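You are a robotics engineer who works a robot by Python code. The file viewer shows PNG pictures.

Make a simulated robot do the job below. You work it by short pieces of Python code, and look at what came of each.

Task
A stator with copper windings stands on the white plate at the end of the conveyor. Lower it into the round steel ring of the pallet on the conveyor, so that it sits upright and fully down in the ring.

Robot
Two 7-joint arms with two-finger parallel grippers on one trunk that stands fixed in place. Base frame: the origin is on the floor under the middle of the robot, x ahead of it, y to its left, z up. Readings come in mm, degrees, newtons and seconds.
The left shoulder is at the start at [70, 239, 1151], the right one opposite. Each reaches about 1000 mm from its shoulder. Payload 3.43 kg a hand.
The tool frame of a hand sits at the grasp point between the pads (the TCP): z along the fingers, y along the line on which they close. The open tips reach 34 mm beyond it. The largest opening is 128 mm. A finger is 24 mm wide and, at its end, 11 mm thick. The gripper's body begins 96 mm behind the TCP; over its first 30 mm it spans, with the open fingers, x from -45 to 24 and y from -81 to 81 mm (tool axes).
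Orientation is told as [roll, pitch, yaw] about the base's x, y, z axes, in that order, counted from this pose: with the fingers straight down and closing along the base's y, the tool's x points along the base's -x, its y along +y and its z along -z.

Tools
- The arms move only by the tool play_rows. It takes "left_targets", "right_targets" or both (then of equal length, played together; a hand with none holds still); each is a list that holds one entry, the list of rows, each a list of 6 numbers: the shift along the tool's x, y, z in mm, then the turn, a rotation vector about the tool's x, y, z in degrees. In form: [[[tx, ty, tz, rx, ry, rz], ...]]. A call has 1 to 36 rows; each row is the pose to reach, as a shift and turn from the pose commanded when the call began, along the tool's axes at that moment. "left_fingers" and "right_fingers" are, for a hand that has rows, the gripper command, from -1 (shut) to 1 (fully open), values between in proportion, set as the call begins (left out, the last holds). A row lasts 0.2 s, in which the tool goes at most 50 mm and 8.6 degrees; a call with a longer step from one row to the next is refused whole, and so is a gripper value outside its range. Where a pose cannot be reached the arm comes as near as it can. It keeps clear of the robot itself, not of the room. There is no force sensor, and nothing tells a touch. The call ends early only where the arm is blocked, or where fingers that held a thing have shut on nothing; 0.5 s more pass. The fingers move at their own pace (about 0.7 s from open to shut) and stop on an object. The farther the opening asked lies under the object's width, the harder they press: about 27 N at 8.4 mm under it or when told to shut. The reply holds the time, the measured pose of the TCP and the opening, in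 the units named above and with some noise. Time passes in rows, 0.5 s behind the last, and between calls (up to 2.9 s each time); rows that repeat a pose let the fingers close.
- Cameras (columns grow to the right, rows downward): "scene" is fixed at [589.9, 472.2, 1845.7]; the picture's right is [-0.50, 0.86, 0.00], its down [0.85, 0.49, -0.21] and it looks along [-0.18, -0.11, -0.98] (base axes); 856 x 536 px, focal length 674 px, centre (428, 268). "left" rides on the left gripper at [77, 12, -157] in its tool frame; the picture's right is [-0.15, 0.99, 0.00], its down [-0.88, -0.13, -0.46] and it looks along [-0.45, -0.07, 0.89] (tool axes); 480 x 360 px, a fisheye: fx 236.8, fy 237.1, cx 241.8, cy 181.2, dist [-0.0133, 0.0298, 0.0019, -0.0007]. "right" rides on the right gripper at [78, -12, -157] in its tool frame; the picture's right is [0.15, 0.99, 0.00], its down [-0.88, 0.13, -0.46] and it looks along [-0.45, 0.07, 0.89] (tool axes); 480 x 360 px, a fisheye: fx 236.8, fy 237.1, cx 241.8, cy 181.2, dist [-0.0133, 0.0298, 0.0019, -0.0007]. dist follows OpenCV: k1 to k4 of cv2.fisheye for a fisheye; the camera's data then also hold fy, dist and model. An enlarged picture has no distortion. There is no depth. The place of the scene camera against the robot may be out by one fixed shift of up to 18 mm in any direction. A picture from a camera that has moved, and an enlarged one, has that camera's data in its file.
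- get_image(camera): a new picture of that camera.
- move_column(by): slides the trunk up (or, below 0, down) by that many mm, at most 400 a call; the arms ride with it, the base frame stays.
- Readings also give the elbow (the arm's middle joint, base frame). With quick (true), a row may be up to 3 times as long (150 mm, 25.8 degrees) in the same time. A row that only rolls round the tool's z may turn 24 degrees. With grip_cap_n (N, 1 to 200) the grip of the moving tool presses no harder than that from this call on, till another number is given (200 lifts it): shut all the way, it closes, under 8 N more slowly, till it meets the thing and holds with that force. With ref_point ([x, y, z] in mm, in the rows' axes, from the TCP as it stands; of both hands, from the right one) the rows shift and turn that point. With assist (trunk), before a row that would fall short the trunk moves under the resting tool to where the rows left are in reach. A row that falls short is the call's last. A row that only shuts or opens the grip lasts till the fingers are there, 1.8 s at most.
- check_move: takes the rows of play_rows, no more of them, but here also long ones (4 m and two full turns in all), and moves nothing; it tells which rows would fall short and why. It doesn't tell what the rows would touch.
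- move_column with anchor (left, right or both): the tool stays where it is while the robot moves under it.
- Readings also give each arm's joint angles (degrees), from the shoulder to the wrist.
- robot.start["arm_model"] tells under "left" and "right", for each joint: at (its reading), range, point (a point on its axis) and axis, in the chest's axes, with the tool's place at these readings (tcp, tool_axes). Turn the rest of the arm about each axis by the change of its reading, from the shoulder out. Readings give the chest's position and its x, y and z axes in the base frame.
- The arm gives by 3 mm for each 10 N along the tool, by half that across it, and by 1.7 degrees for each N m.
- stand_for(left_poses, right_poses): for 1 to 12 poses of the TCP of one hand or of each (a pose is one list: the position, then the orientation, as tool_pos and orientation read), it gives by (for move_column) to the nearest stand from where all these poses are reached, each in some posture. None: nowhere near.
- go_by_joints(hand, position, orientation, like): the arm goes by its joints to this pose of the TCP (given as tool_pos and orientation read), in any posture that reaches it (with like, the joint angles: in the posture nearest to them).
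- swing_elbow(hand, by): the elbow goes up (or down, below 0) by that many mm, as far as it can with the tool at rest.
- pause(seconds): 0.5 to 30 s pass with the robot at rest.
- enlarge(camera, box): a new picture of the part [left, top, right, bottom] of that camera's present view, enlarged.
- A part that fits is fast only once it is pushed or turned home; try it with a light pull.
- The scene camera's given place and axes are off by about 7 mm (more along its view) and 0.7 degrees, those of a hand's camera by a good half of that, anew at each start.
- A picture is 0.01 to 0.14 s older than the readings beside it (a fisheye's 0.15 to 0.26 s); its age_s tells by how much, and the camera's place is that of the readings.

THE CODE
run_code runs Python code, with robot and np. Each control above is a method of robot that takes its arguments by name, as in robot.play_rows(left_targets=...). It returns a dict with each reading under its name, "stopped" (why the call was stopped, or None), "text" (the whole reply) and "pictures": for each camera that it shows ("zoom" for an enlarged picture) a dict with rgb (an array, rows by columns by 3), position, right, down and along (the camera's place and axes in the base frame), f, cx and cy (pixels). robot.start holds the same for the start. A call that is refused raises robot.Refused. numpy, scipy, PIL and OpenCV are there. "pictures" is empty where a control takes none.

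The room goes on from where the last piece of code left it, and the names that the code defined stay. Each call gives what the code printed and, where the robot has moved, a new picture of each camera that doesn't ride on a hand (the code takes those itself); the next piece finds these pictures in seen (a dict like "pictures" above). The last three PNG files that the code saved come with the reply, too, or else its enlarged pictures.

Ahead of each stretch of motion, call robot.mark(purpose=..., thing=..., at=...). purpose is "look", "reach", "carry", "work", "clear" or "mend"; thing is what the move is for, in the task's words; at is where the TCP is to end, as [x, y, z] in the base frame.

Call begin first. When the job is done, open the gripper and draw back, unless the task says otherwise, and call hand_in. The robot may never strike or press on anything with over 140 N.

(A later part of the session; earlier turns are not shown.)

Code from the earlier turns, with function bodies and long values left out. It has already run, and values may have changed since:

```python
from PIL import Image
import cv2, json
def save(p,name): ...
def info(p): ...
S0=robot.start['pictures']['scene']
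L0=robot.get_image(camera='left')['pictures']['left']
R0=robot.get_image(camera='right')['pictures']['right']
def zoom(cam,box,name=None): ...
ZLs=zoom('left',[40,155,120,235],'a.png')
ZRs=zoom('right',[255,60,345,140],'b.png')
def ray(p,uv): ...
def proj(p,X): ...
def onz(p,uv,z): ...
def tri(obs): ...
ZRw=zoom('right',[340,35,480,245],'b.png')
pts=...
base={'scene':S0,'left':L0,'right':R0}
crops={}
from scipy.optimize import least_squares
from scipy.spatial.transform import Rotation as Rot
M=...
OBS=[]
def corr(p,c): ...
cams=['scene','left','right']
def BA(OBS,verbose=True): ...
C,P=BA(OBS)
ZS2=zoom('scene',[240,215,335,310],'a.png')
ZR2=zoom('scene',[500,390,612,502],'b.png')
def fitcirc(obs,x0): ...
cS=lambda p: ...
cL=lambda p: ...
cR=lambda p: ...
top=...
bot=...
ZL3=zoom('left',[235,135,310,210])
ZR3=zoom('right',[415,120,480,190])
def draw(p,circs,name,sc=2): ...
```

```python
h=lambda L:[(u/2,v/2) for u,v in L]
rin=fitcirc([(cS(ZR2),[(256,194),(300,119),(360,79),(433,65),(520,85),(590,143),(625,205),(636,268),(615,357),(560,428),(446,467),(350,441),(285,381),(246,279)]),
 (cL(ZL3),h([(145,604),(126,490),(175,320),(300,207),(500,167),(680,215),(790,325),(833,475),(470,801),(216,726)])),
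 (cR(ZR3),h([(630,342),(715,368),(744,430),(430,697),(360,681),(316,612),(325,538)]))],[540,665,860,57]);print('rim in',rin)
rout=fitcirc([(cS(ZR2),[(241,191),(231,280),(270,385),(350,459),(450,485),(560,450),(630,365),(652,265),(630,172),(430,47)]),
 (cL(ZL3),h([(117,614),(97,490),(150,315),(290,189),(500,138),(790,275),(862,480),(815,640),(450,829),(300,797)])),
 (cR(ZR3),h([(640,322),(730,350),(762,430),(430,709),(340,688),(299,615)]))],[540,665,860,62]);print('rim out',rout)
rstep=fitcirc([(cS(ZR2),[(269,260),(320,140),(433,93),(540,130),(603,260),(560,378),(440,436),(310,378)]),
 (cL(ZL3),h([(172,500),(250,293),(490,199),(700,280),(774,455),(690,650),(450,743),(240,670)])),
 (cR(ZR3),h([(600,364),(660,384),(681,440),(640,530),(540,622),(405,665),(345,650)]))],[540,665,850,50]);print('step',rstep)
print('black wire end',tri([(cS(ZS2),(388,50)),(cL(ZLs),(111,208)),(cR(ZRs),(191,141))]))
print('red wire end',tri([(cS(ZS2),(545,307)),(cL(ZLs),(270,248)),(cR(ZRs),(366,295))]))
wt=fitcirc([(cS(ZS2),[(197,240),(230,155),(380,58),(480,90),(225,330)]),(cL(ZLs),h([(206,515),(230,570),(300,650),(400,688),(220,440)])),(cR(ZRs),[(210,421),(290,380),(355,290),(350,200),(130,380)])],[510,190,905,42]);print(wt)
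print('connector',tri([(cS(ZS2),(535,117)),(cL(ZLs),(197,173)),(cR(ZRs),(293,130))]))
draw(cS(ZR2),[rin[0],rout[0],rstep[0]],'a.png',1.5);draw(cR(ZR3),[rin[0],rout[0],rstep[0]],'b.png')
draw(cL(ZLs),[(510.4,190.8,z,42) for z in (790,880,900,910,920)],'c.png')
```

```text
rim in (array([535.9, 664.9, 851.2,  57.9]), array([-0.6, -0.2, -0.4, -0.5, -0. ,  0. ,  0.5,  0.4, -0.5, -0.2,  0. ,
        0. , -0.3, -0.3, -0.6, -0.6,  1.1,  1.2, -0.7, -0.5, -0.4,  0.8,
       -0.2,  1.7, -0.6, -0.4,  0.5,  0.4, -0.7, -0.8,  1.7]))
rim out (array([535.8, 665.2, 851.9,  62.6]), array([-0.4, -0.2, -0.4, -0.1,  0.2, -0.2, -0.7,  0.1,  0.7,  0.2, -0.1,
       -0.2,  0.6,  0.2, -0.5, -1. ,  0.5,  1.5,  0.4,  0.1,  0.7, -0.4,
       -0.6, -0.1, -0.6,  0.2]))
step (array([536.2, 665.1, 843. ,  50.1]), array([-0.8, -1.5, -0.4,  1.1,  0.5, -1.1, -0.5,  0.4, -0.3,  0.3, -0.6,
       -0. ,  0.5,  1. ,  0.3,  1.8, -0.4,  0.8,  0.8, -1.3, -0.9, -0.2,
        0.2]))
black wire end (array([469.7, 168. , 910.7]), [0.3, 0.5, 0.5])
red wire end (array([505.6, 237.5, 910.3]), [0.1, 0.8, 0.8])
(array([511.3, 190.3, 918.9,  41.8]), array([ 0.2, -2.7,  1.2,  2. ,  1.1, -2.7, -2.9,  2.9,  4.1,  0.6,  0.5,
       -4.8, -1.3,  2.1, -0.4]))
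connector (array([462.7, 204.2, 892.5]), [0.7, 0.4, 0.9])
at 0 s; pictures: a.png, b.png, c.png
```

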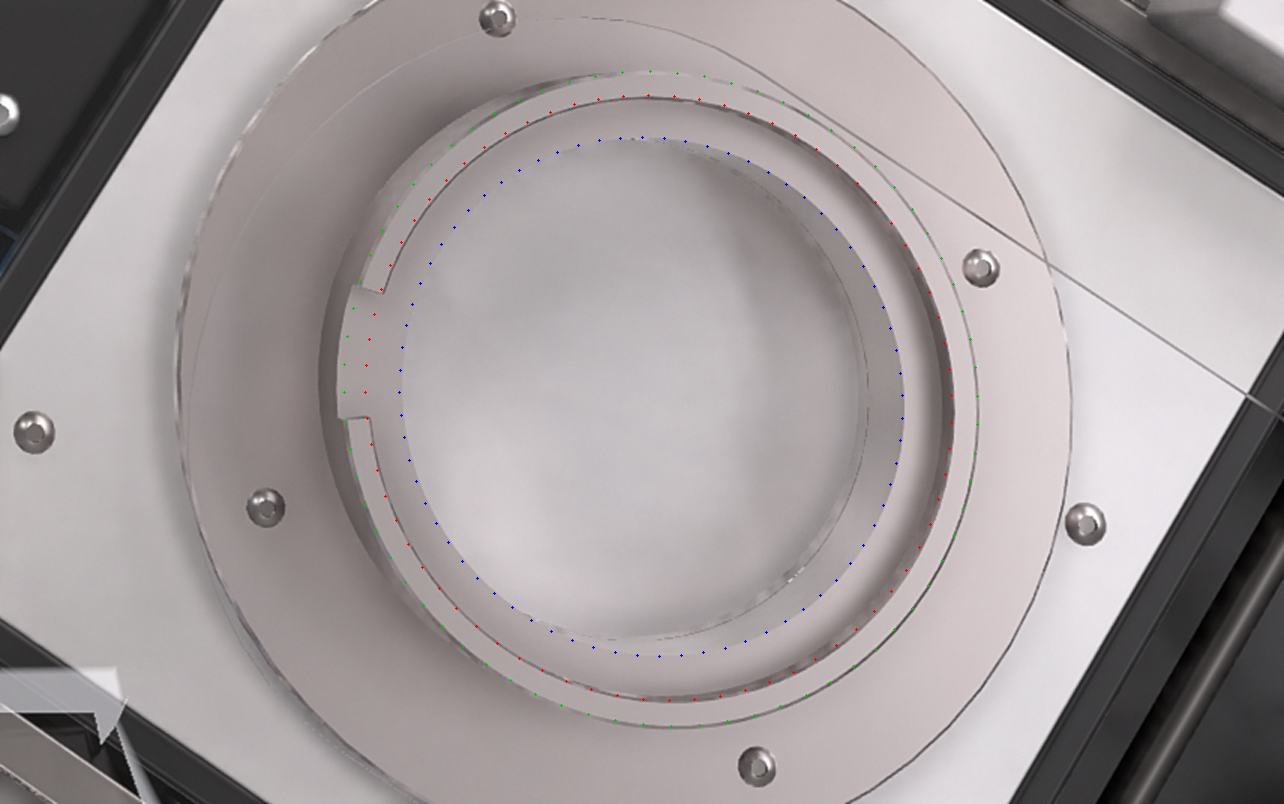

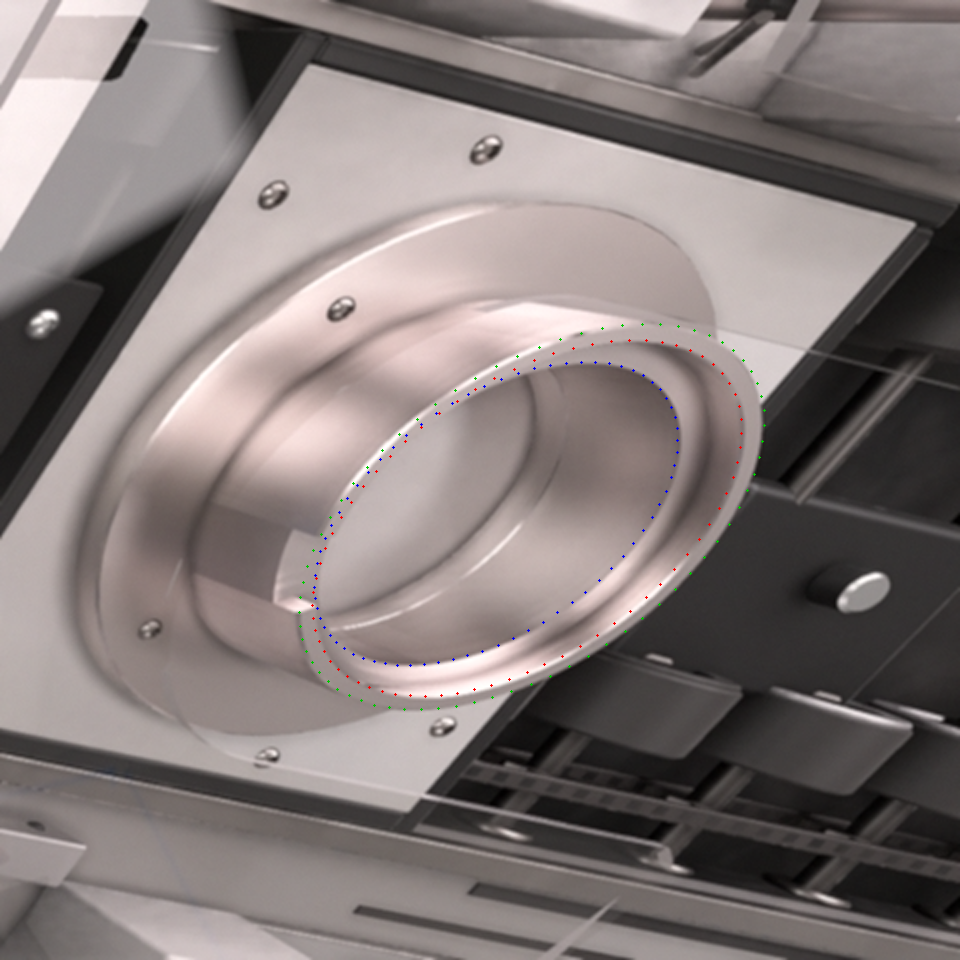

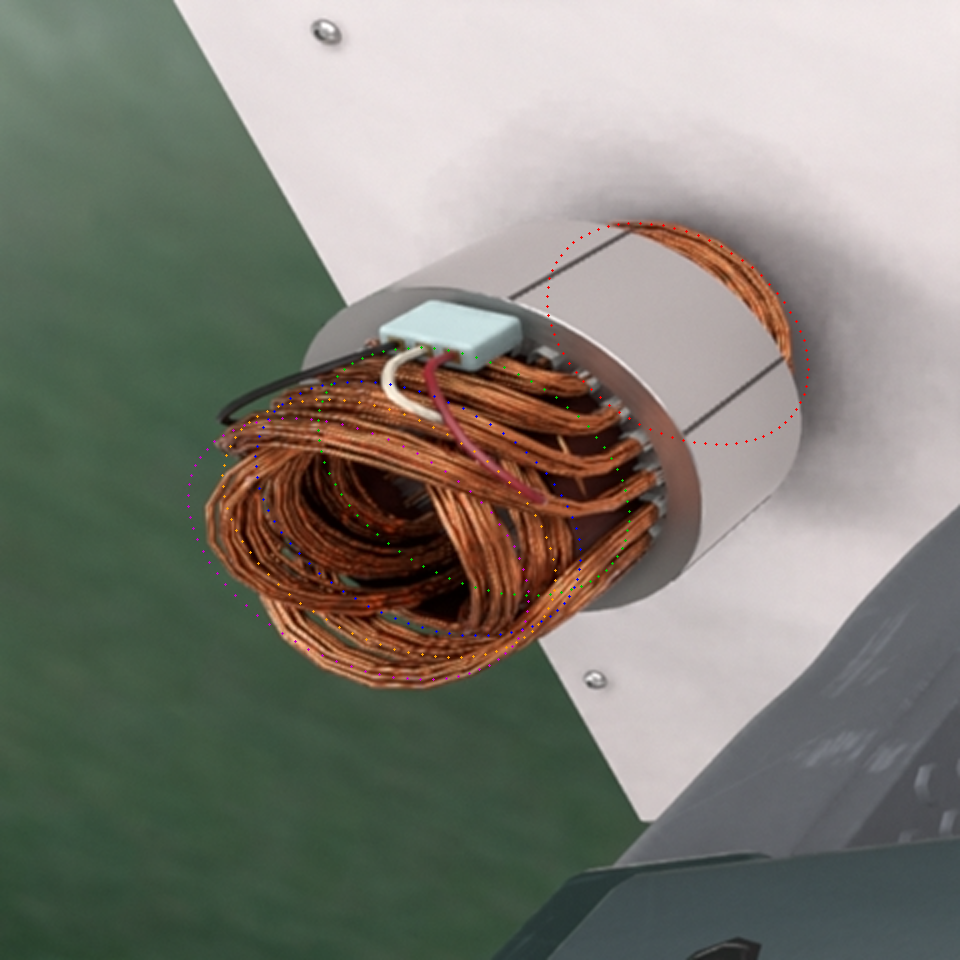

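```python
print('cab corner',tri([(cS(S0),(562,241)),(cR(ZRw),(326,214.5)),(cL(L0),(188,43))]))
print('eye',tri([(cS(S0),(588,235)),(cR(ZRw),(371,194)),(cL(L0),(199,28))]))
R_DOWN=np.array([[-1,0,0],[0,1,0],[0,0,-1.]]).T
def Rof(rpy): return Rot.from_euler('xyz',rpy,degrees=True).as_matrix()@R_DOWN
cmd={h_:[np.array(robot.start[h_+'_tool_pos'],float),Rof([0,0,0])] for h_ in('left','right')}
def mkrows(hand,poses):
    p0,R0_=cmd[hand]
    return [[*(R0_.T@(np.array(p)-p0)).tolist(),*np.degrees(Rot.from_matrix(R0_.T@R).as_rotvec()).tolist()] for p,R in poses]
def ease(n):
    t=np.arange(1,n+1)/n; return t*t*(3-2*t)
def bez(ctrl,n):
    from scipy.special import comb
    c=np.array(ctrl,float);k=len(c)-1;t=np.linspace(0,1,400)[:,None]
    B=sum(comb(k,i)*t**i*(1-t)**(k-i)*c[i] for i in range(k+1))
    s=np.r_[0,np.cumsum(np.linalg.norm(np.diff(B,axis=0),axis=1))]
    return np.stack([np.interp(ease(n)*s[-1],s,B[:,j]) for j in range(3)],1)
ST=np.array([510.4,190.8]);RG=np.array([535.9,665.0])
print(robot.stand_for(left_poses=[[*ST,869,0,0,0],[*ST,985,0,0,0],[*RG,985,0,0,0],[*RG,890,0,0,0]])['text'])
print(robot.stand_for(right_poses=[[*ST,869,0,0,0],[*RG,890,0,0,0]])['text'])
n=17
Lp=[(p,Rof([0,0,0])) for p in bez([cmd['left'][0],[470,380,1110],[*ST,1080],[*ST,975]],n)]
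e=np.r_[ease(10),np.ones(n-10)]
Rp=[(cmd['right'][0]+s*(np.array([570,-110,1090])-cmd['right'][0]),Rof([20*s,0,0])) for s in e]
print(robot.check_move(left_targets=[mkrows('left',Lp)],right_targets=[mkrows('right',Rp)])['text'])
Lq=Lp+[(np.array(p),Rof([0,0,0])) for p in ([*ST,869],[*ST,985],[523,430,985],[*RG,985],[*RG,890])]
r=robot.check_move(left_targets=[mkrows('left',Lq)],right_targets=[mkrows('right',Rp+[Rp[-1]]*5)]);print(r)
FL=zoom('left',[110,140,200,230],'a.png');FR=zoom('left',[290,120,380,210],'b.png')
```

```text
cab corner (array([250.7, 533.1, 794.7]), [0.9, 0.6, 0.9])
eye (array([230.2, 563.1, 823.7]), [2.3, 0.9, 1.7])
by: 200.0
by: None
every row is in reach
{'stopped': None, 'text': 'every row is in reach', 'every row is in reach': '', 'pictures': {}}
left (480, 480, 3) {'position': [322.5, 630.0, 1286.3], 'right': [0.1443, 0.9895, -0.0006], 'down': [0.8807, -0.1281, 0.456], 'along': [0.4512, -0.0664, -0.89], 'f': 1055.2, 'cx': 668.3, 'cy': 220.1, 'age_s': 0.202}
left (480, 480, 3) {'position': [322.5, 630.0, 1286.3], 'right': [0.1443, 0.9895, -0.0006], 'down': [0.8807, -0.1281, 0.456], 'along': [0.4512, -0.0664, -0.89], 'f': 1017.6, 'cx': -210.7, 'cy': 321.9, 'age_s': 0.202}
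at 0 s; pictures: scene, a.png, b.png
```

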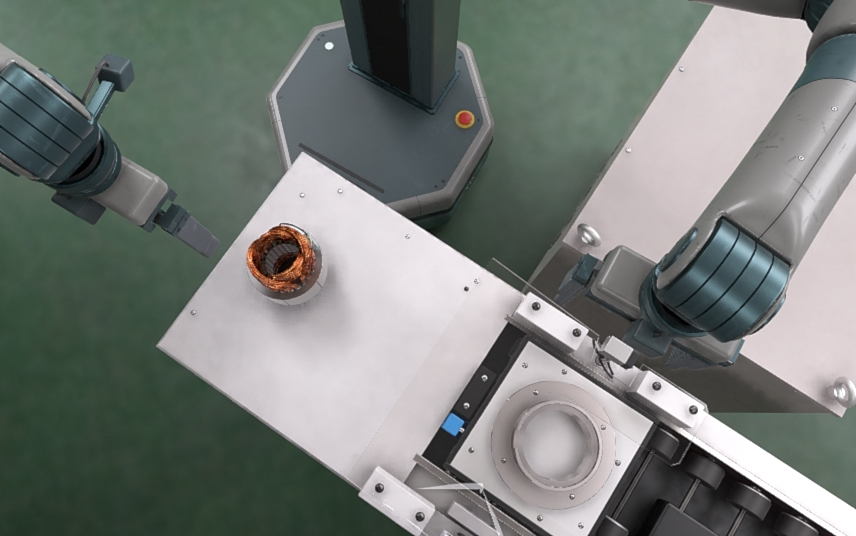

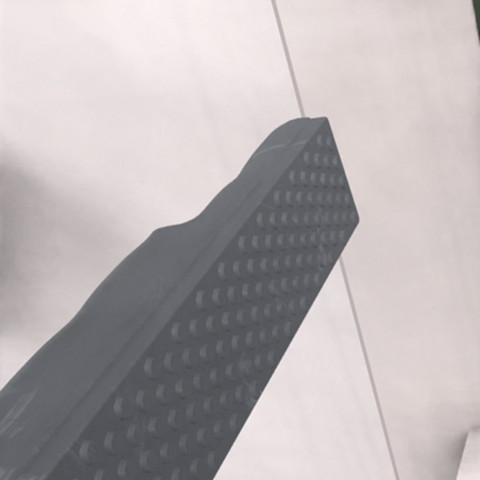

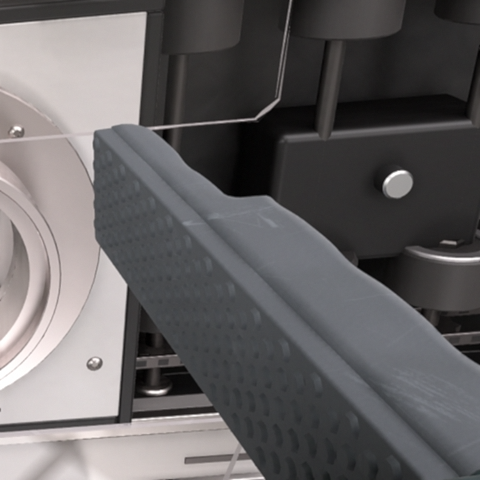

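```python
tp=np.array(robot.start['left_tool_pos'])
for nm,cf in (('raw',lambda p:p),('corr',cL)):
    Q=np.array([onz(cf(p),uv,tp[2]-34)-tp for p,uv in ((FL,(326,118)),(FL,(359,221)),(FR,(95,130)),(FR,(96,240)))])
    print(nm,Q,Q.mean(0))
print(np.round(np.array([p for p,_ in Lp])),np.round(np.array([p for p,_ in Rp])))
```

```text
raw [[-12.4 -65.  -34. ]
 [ 10.3 -64.9 -34. ]
 [-13.4  61.4 -34. ]
 [  9.6  61.4 -34. ]] [ -1.5  -1.8 -34. ]
corr [[-11.3 -63.6 -34. ]
 [ 11.1 -63.5 -34. ]
 [-12.1  61.9 -34. ]
 [ 10.8  61.9 -34. ]] [ -0.4  -0.8 -34. ]
[[ 401.  614. 1129.]
 [ 405.  600. 1128.]
 [ 411.  579. 1126.]
 [ 419.  552. 1124.]
 [ 428.  519. 1120.]
 [ 439.  482. 1116.]
 [ 449.  442. 1111.]
 [ 460.  401. 1104.]
 [ 471.  359. 1096.]
 [ 481.  318. 1085.]
 [ 490.  280. 1072.]
 [ 498.  246. 1056.]
 [ 504.  219. 1036.]
 [ 508.  201. 1014.]
 [ 510.  193.  994.]
 [ 510.  191.  980.]
 [ 510.  191.  975.]] [[ 555.   96. 1116.]
 [ 556.   80. 1114.]
 [ 558.   56. 1111.]
 [ 560.   27. 1108.]
 [ 562.   -4. 1104.]
 [ 564.  -36. 1100.]
 [ 567.  -64. 1096.]
 [ 568.  -88. 1093.]
 [ 570. -104. 1091.]
 [ 570. -110. 1090.]
 [ 570. -110. 1090.]
 [ 570. -110. 1090.]
 [ 570. -110. 1090.]
 [ 570. -110. 1090.]
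 [ 570. -110. 1090.]
 [ 570. -110. 1090.]
 [ 570. -110. 1090.]]
at 0 s; pictures: none, as the robot has not moved
```

```python
def play(left=None,right=None,**kw):
    a={}
    if left is not None: a['left_targets']=[mkrows('left',left)]
    if right is not None: a['right_targets']=[mkrows('right',right)]
    r=robot.play_rows(**a,**kw)
    if left is not None: cmd['left']=[np.array(left[-1][0],float),left[-1][1]]
    if right is not None: cmd['right']=[np.array(right[-1][0],float),right[-1][1]]
    print(r['stopped'],r['text']); return r
robot.mark(purpose='reach',thing='stator',at=[*ST.tolist(),975])
r1=play(Lp,Rp,left_fingers=1)
L1=robot.get_image(camera='left')['pictures']['left'];R1=robot.get_image(camera='right')['pictures']['right']
print(info(L1))
draw(cL(L1),[top[0],bot[0]],'a.png');draw(cR(R1),[top[0],bot[0],rout[0]],'b.png')
```

```text
None t: 4.8
left_tool_pos: [510.6, 190.7, 976.7]
left_orientation: [0.0, 0.1, 0.1]
left_opening: 128.1
left_joint angles: [-50.3, 146.1, 47.7, 120.7, 111.8, -60.6, 68.8]
left_elbow: [367.2, 461.4, 1371.7]
right_tool_pos: [568.2, -112.0, 1089.9]
right_orientation: [19.9, -0.2, 0.0]
right_opening: 127.9
right_joint angles: [97.2, 38.1, -74.0, 105.3, -72.3, 89.1, -109.3]
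right_elbow: [424.9, -479.5, 1204.3]
left joints allow a turn about the tool's z of: [240.0, -100.0]
right joints allow a turn about the tool's z of: [320.0, -60.0]
trunk travel left (down, up): [-631.0, 309.0]
chest position: [3.3, -0.3, 1150.4]
chest axes: [[1.0, 0.0, -0.0041], [0.0, 1.0, 0.0], [0.0041, 0.0, 1.0]]
{'position': [432.1, 201.1, 1133.9], 'right': [0.1431, 0.9897, 0.0], 'down': [0.8812, -0.1275, 0.4552], 'along': [0.4505, -0.0651, -0.8904], 'f': 236.8, 'cx': 241.8, 'cy': 181.2, 'fy': 237.1, 'dist': [-0.0133, 0.0298, 0.0019, -0.0007], 'model': 'fisheye', 'age_s': 0.218}
at 5 s; pictures: scene, a.png, b.png
```

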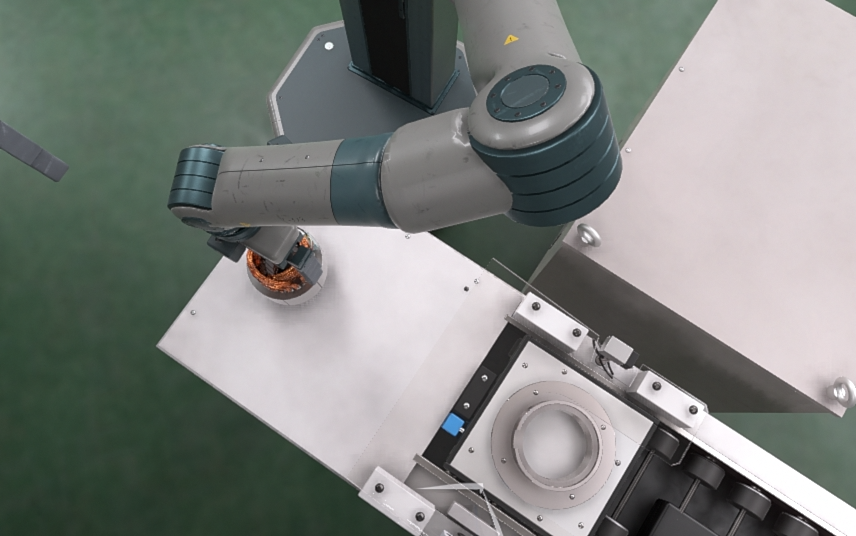

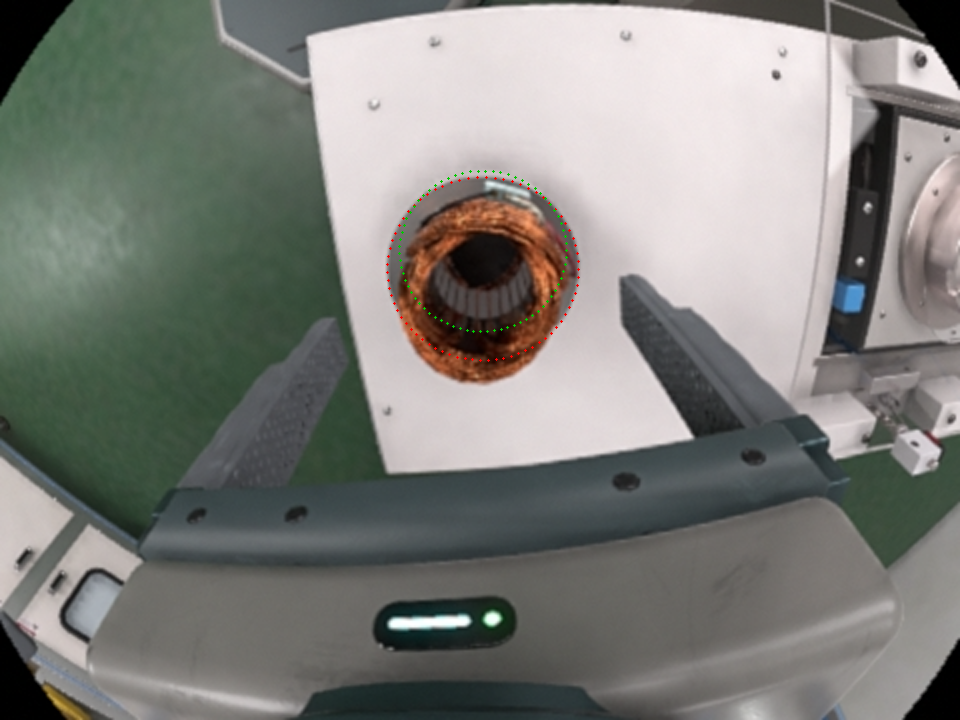

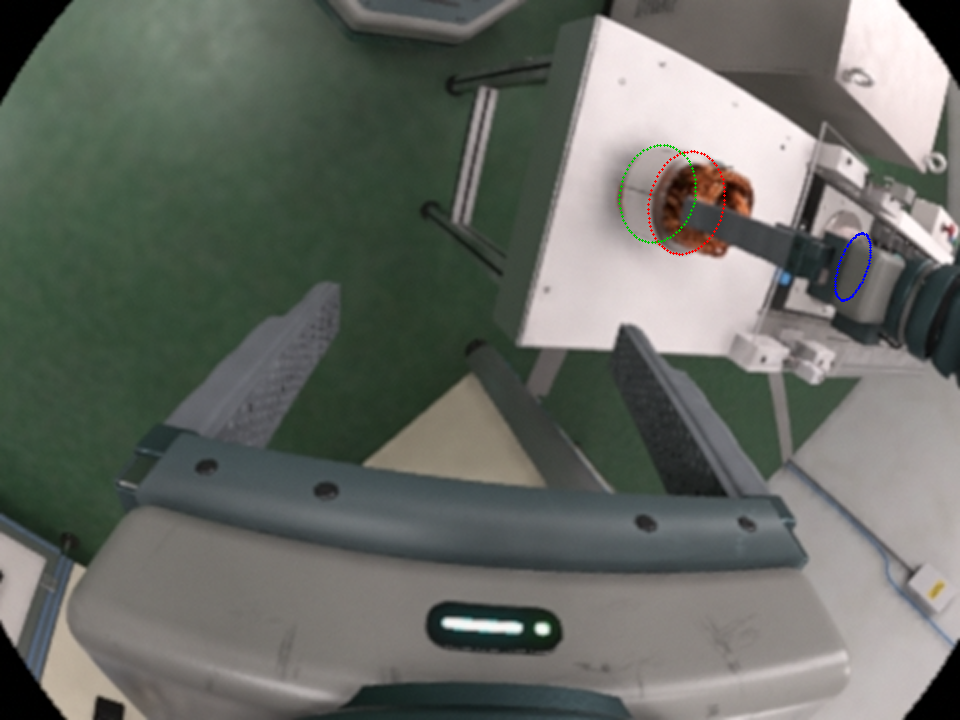

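```python
ZL4=zoom('left',[180,75,305,200]);ZR4=zoom('right',[300,60,390,140])
draw(cL(ZL4),[top[0],bot[0]],'a.png');draw(cR(ZR4),[top[0],bot[0]],'b.png')
I=Rof([0,0,0])
def line(a,b,n): return [(np.array(a,float)+s*(np.array(b,float)-np.array(a,float)),I) for s in ease(n)]
print(robot.check_move(left_targets=[mkrows('left',line(cmd['left'][0],[*ST,869],8)+[(np.array(p),I) for p in ([*ST,985],[523,430,985],[*RG,985],[*RG,890])])])['text'])
```

```text
left (480, 480, 3) {'position': [432.1, 201.1, 1133.9], 'right': [0.1431, 0.9897, 0.0], 'down': [0.8812, -0.1275, 0.4552], 'along': [0.4505, -0.0651, -0.8904], 'f': 824.5, 'cx': 236.9, 'cy': 410.2, 'age_s': 0.218}
right (480, 480, 3) {'position': [490.5, -174.7, 1232.9], 'right': [-0.1461, 0.9305, 0.3359], 'down': [0.8792, -0.0334, 0.4752], 'along': [0.4534, 0.3647, -0.8132], 'f': 870.7, 'cx': -221.3, 'cy': 604.0, 'age_s': 0.218}
every row is in reach
at 5 s; pictures: scene, a.png, b.png
```

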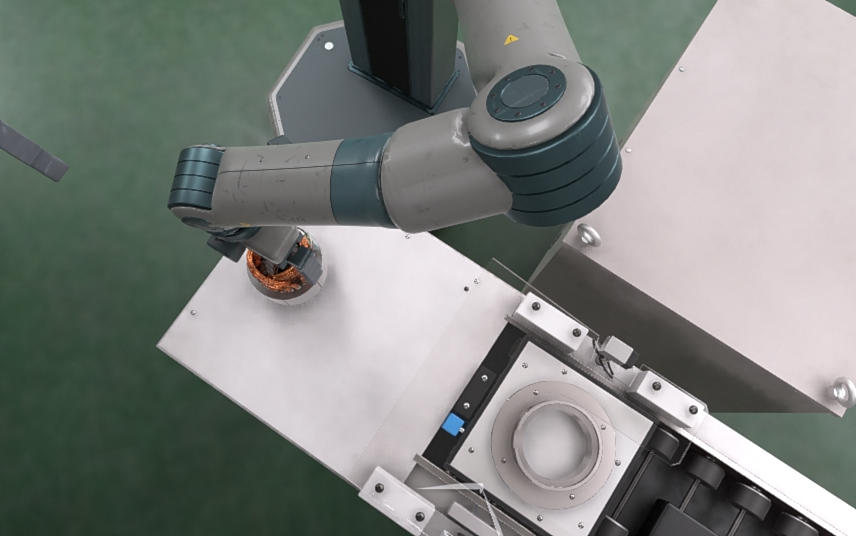

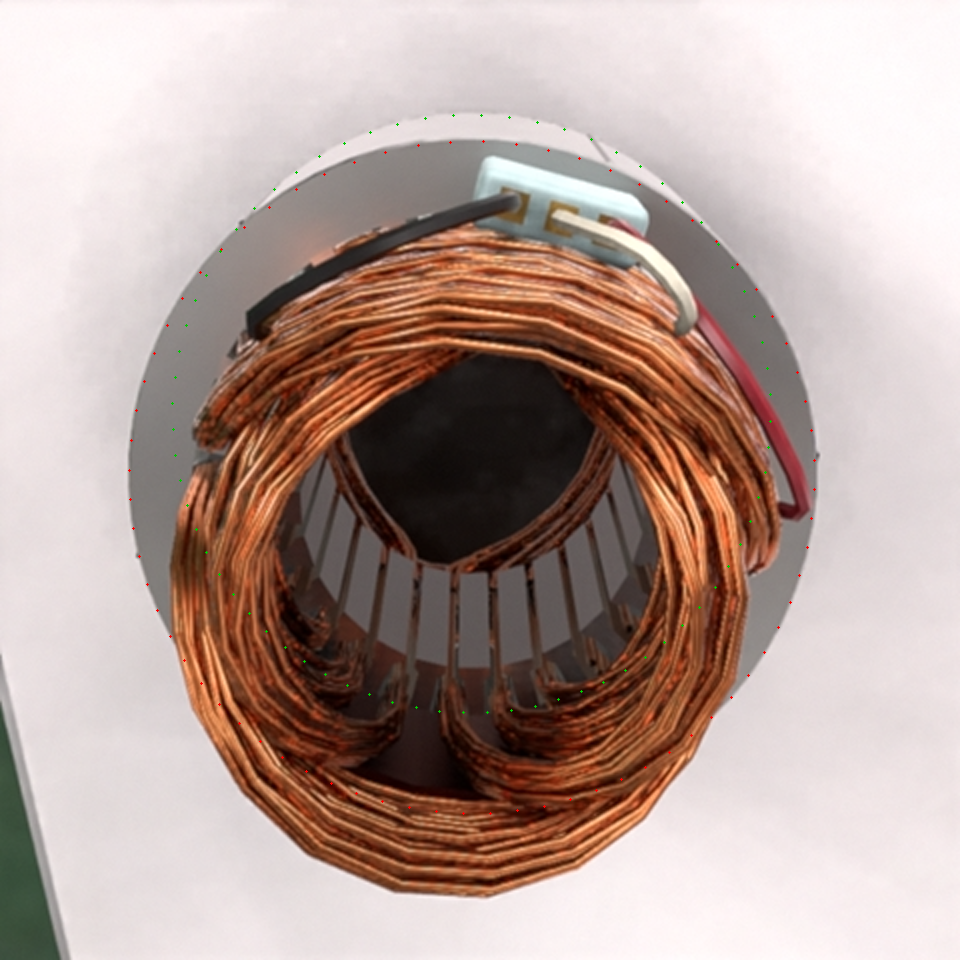

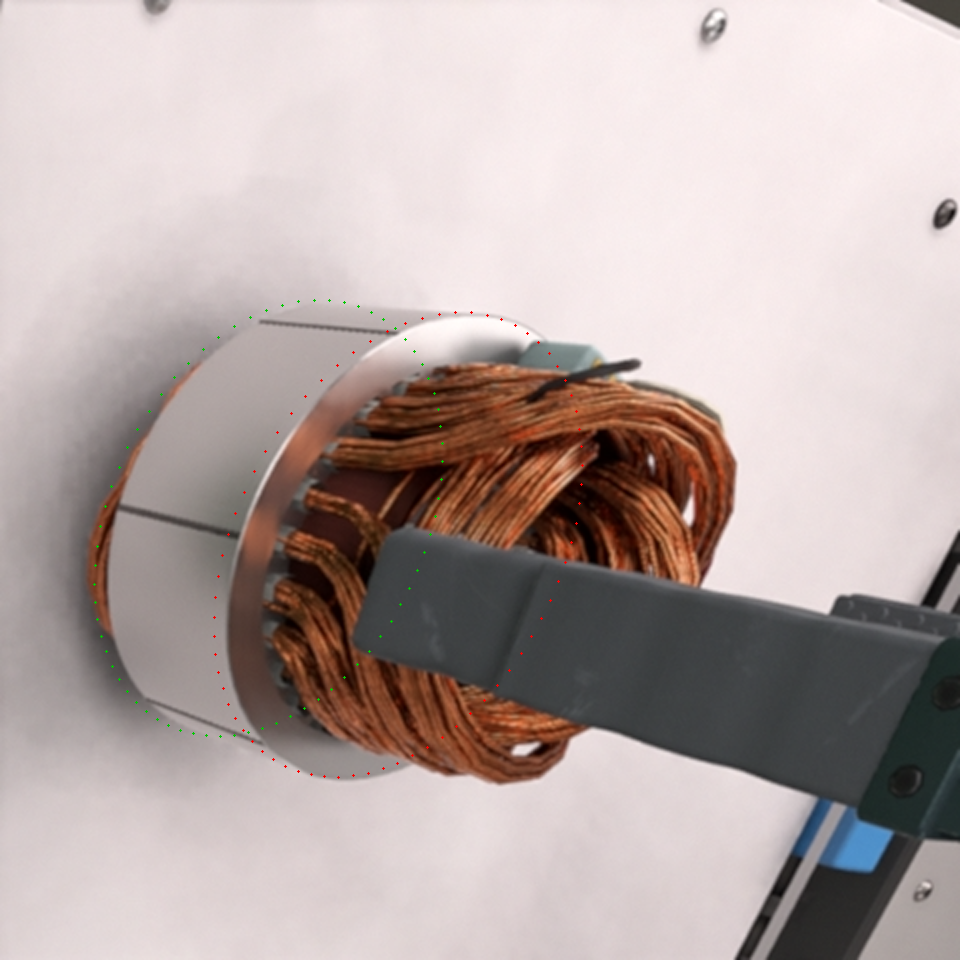

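```python
robot.mark(purpose='reach',thing='stator',at=[*ST.tolist(),870])
r2=play(line(cmd['left'][0],[*ST,870],8))
r3=play([(cmd['left'][0],I)],left_fingers=-1)
ZL5=zoom('left',[140,90,360,300]);ZR5=zoom('right',[300,60,390,140]);ZS5=zoom('scene',[240,215,335,310])
draw(cL(ZL5),[top[0],bot[0]],'a.png');draw(cR(ZR5),[top[0],bot[0]],'b.png');draw(cS(ZS5),[top[0],bot[0]],'c.png',1)
```

```text
None t: 6.8
left_tool_pos: [509.6, 190.6, 871.8]
left_orientation: [0.0, 0.1, 0.1]
left_opening: 128.1
left_joint angles: [-63.4, 146.5, 46.7, 121.1, 96.5, -55.6, 77.2]
left_elbow: [408.2, 456.3, 1297.1]
right_tool_pos: [568.2, -112.0, 1089.9]
right_orientation: [19.9, -0.1, 0.0]
right_opening: 127.9
right_joint angles: [97.2, 38.1, -74.1, 105.4, -72.3, 89.1, -109.3]
right_elbow: [424.1, -478.6, 1204.5]
left joints allow a turn about the tool's z of: [250.0, -90.0]
trunk travel left (down, up): [-631.0, 309.0]
chest position: [3.5, -0.3, 1150.9]
chest axes: [[1.0, 0.0, -0.0042], [0.0, 1.0, 0.0], [0.0042, 0.0, 1.0]]
None t: 7.8
left_tool_pos: [510.9, 192.4, 872.1]
left_orientation: [0.0, 0.1, -0.2]
left_opening: 112.9
left_joint angles: [-63.4, 146.4, 46.6, 121.0, 96.5, -55.6, 76.9]
left_elbow: [409.8, 456.4, 1297.2]
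right_tool_pos: [568.6, -112.1, 1089.7]
right_orientation: [19.9, -0.1, 0.0]
right_opening: 127.9
right_joint angles: [97.2, 38.1, -74.1, 105.4, -72.3, 89.1, -109.3]
right_elbow: [422.9, -481.9, 1207.5]
left joints allow a turn about the tool's z of: [250.0, -90.0]
trunk travel left (down, up): [-631.0, 309.0]
chest position: [3.8, -0.1, 1150.8]
chest axes: [[1.0, -0.0001, -0.0045], [0.0001, 1.0, -0.0002], [0.0045, 0.0002, 1.0]]
left (480, 480, 3) {'position': [432.5, 201.8, 1027.7], 'right': [0.1467, 0.9891, -0.0024], 'down': [0.8818, -0.1298, 0.4533], 'along': [0.4481, -0.0686, -0.8913], 'f': 433.0, 'cx': 218.8, 'cy': 205.3, 'age_s': 0.211}
right (480, 480, 3) {'position': [491.0, -174.8, 1232.7], 'right': [-0.1455, 0.9306, 0.3359], 'down': [0.8795, -0.0338, 0.4746], 'along': [0.453, 0.3645, -0.8135], 'f': 870.7, 'cx': -221.3, 'cy': 604.0, 'age_s': 0.211}
scene (536, 856, 3) {'position': [589.9, 472.2, 1845.7], 'right': [-0.5027, 0.8645, 0.0], 'down': [0.8452, 0.4915, -0.2098], 'along': [-0.1814, -0.1055, -0.9777], 'f': 3801.2, 'cx': 1220.7, 'cy': 299.0, 'age_s': 0.043}
at 8 s; pictures: scene, a.png, b.png, c.png
```

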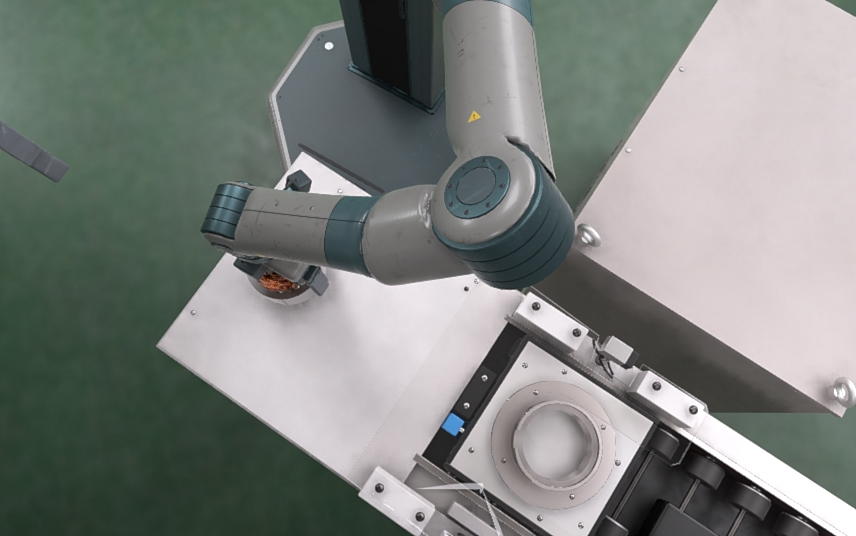

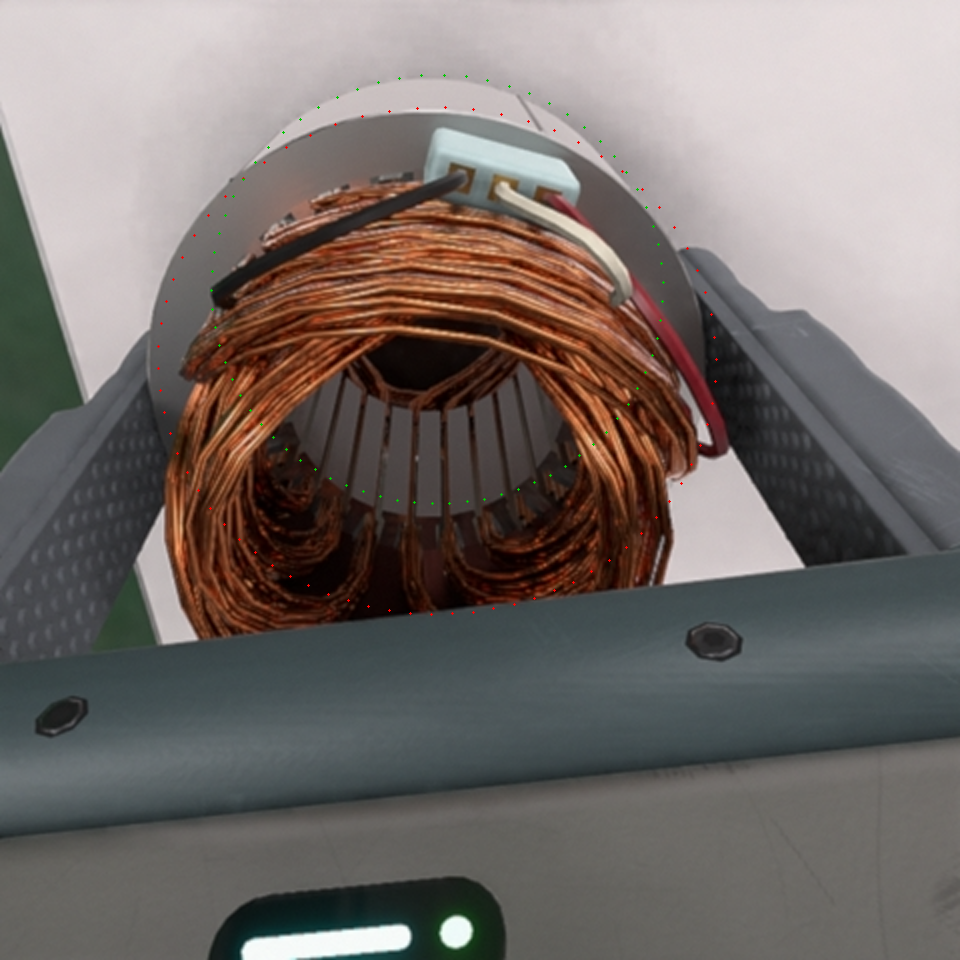

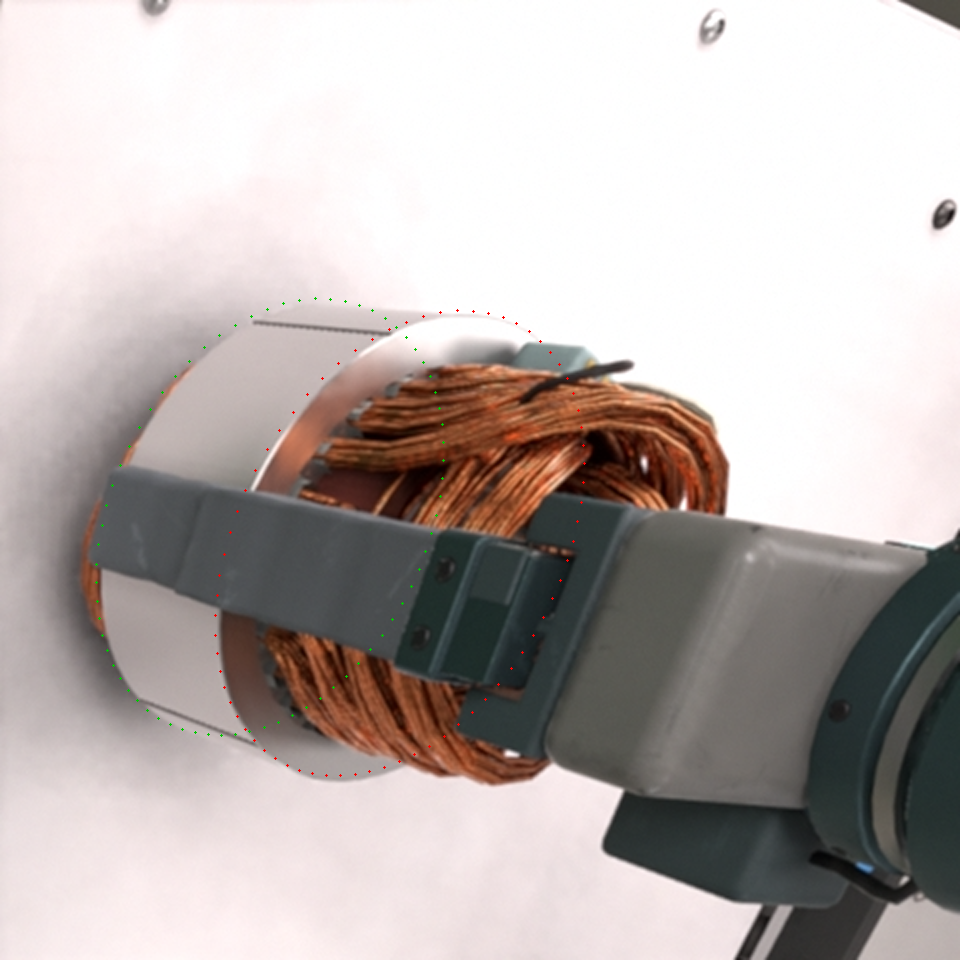

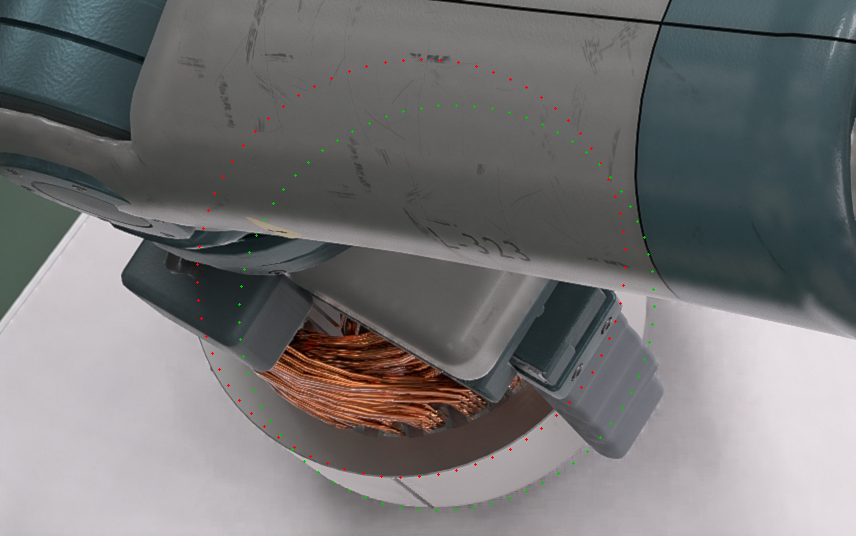

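```python
robot.mark(purpose='carry',thing='stator',at=[*RG.tolist(),960])
r4=play(line(cmd['left'][0],[*ST,925],6))
ZL6=zoom('left',[140,90,360,300]);ZR6=zoom('right',[310,60,400,140])
draw(ZL6,[],'a.png');draw(ZR6,[],'b.png')
Image.fromarray(cv2.resize(((ZL6['rgb'].astype(int)+ZL5['rgb'])//2).astype(np.uint8),None,fx=2,fy=2)).save('c.png')
```

```text
None t: 10.3
left_tool_pos: [510.4, 190.7, 926.1]
left_orientation: [-0.1, 0.2, 0.2]
left_opening: 112.8
left_joint angles: [-58.2, 144.8, 50.2, 121.6, 103.3, -60.6, 73.9]
left_elbow: [391.0, 467.2, 1322.7]
right_tool_pos: [569.1, -110.4, 1089.3]
right_orientation: [19.8, -0.1, 0.0]
right_opening: 127.9
right_joint angles: [97.3, 38.2, -74.0, 105.5, -72.2, 89.1, -109.1]
right_elbow: [422.9, -481.9, 1207.5]
left joints allow a turn about the tool's z of: [240.0, -100.0]
trunk travel left (down, up): [-631.0, 309.0]
chest position: [7.9, 0.1, 1150.1]
chest axes: [[1.0, 0.0, -0.0061], [0.0, 1.0, -0.0007], [0.0061, 0.0007, 1.0]]
left (480, 480, 3) {'position': [433.5, 201.5, 1082.9], 'right': [0.1454, 0.9893, 0.0003], 'down': [0.8826, -0.1298, 0.452], 'along': [0.4472, -0.0655, -0.892], 'f': 433.0, 'cx': 218.8, 'cy': 205.3, 'age_s': 0.21}
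right (480, 480, 3) {'position': [491.8, -172.2, 1232.8], 'right': [-0.1472, 0.9302, 0.3362], 'down': [0.8799, -0.0321, 0.4741], 'along': [0.4518, 0.3656, -0.8138], 'f': 827.6, 'cx': -248.5, 'cy': 593.2, 'age_s': 0.211}
at 10 s; pictures: scene, a.png, b.png, c.png
```

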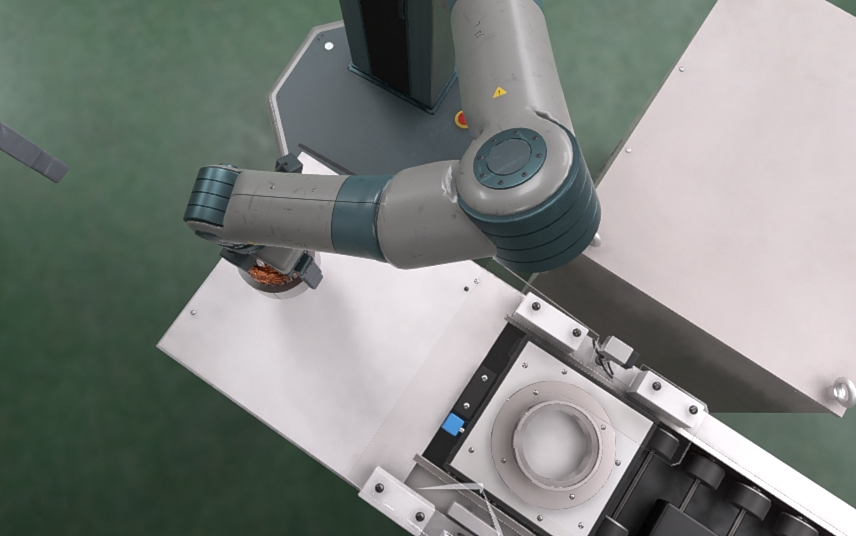

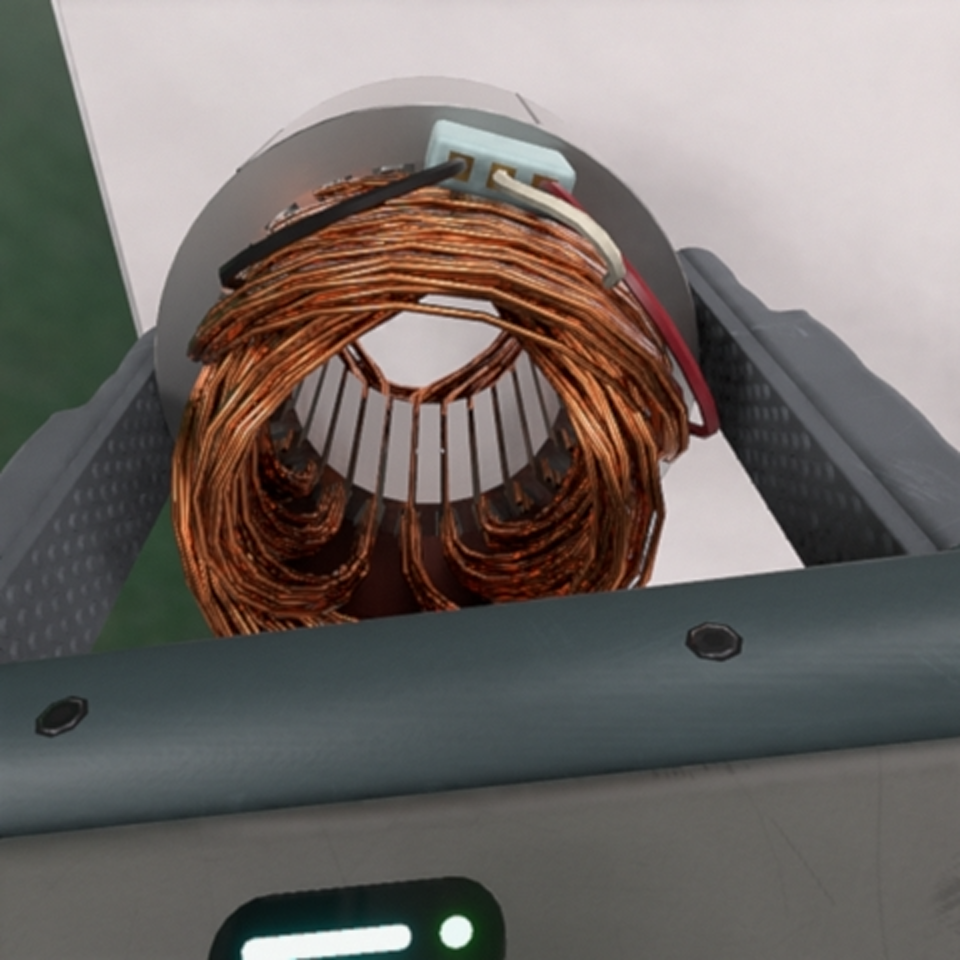

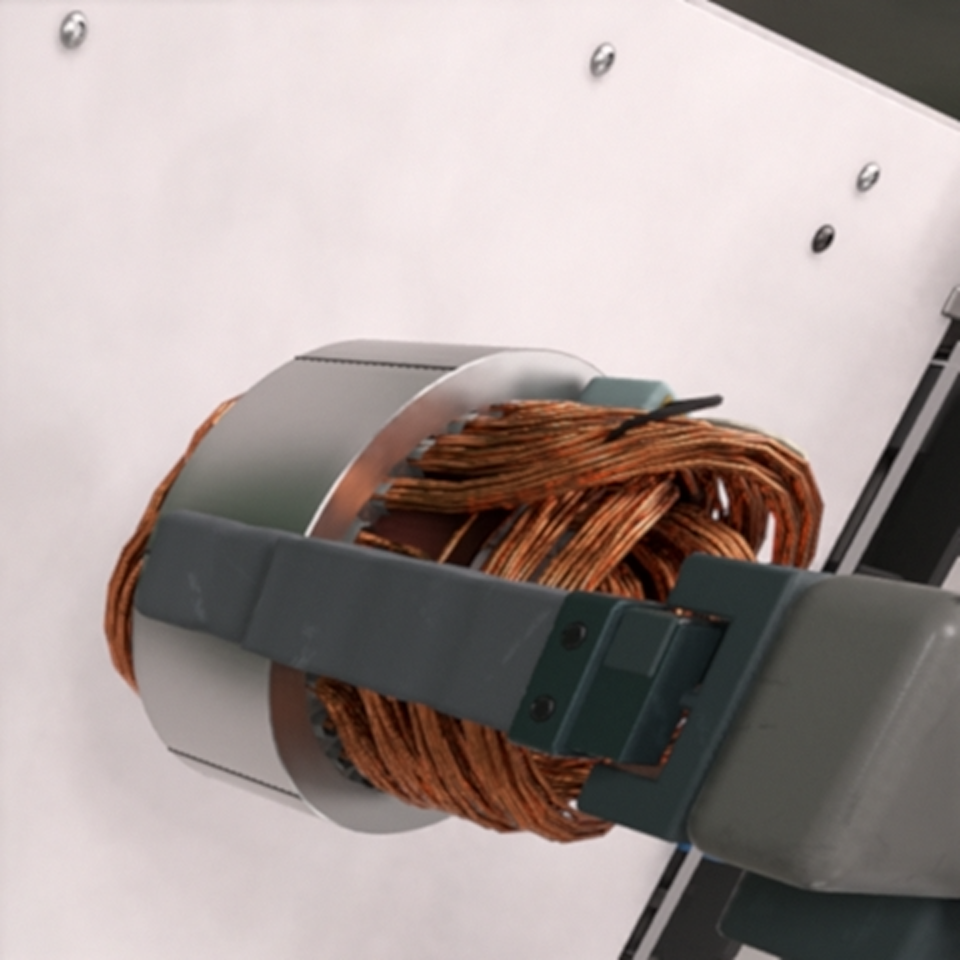

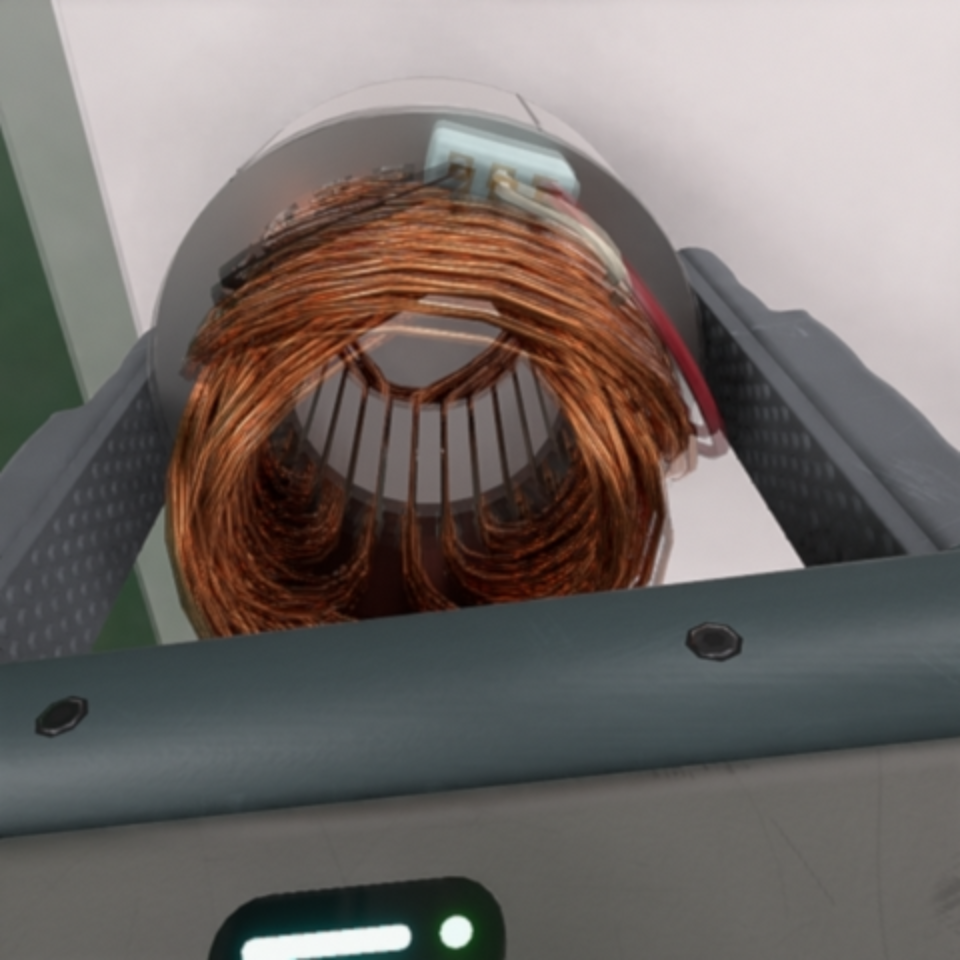

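```python
ZL7=zoom('left',[140,90,360,300])
def track(a,b):
    g1=cv2.cvtColor(a['rgb'],cv2.COLOR_RGB2GRAY);g2=cv2.cvtColor(b['rgb'],cv2.COLOR_RGB2GRAY)
    m=np.zeros_like(g1);cv2.circle(m,(215,200),115,255,-1);m[285:]=0
    g2=np.clip(g2*(g1[m>0].mean()/g2[m>0].mean()),0,255).astype(np.uint8)
    p=cv2.goodFeaturesToTrack(g1,200,0.02,5,mask=m)
    q,st,_=cv2.calcOpticalFlowPyrLK(g1,g2,p,None,winSize=(21,21),maxLevel=3)
    A,inl=cv2.estimateAffinePartial2D(p[st==1],q[st==1])
    print('scale %.4f'%np.hypot(A[0,0],A[0,1]),'median shift',np.round(np.median(q[st==1]-p[st==1],0),2).tolist())
track(ZL5,ZL6);track(ZL6,ZL7)
draw(ZL7,[],'a.png')
```

```text
left (480, 480, 3) {'position': [433.5, 201.5, 1082.9], 'right': [0.1454, 0.9893, 0.0003], 'down': [0.8826, -0.1298, 0.452], 'along': [0.4472, -0.0655, -0.892], 'f': 433.0, 'cx': 218.8, 'cy': 205.3, 'age_s': 0.21}
scale 0.9625 median shift [0.2800000011920929, -10.890000343322754]
scale 1.0000 median shift [0.0, -0.0]
at 10 s; pictures: a.png
```

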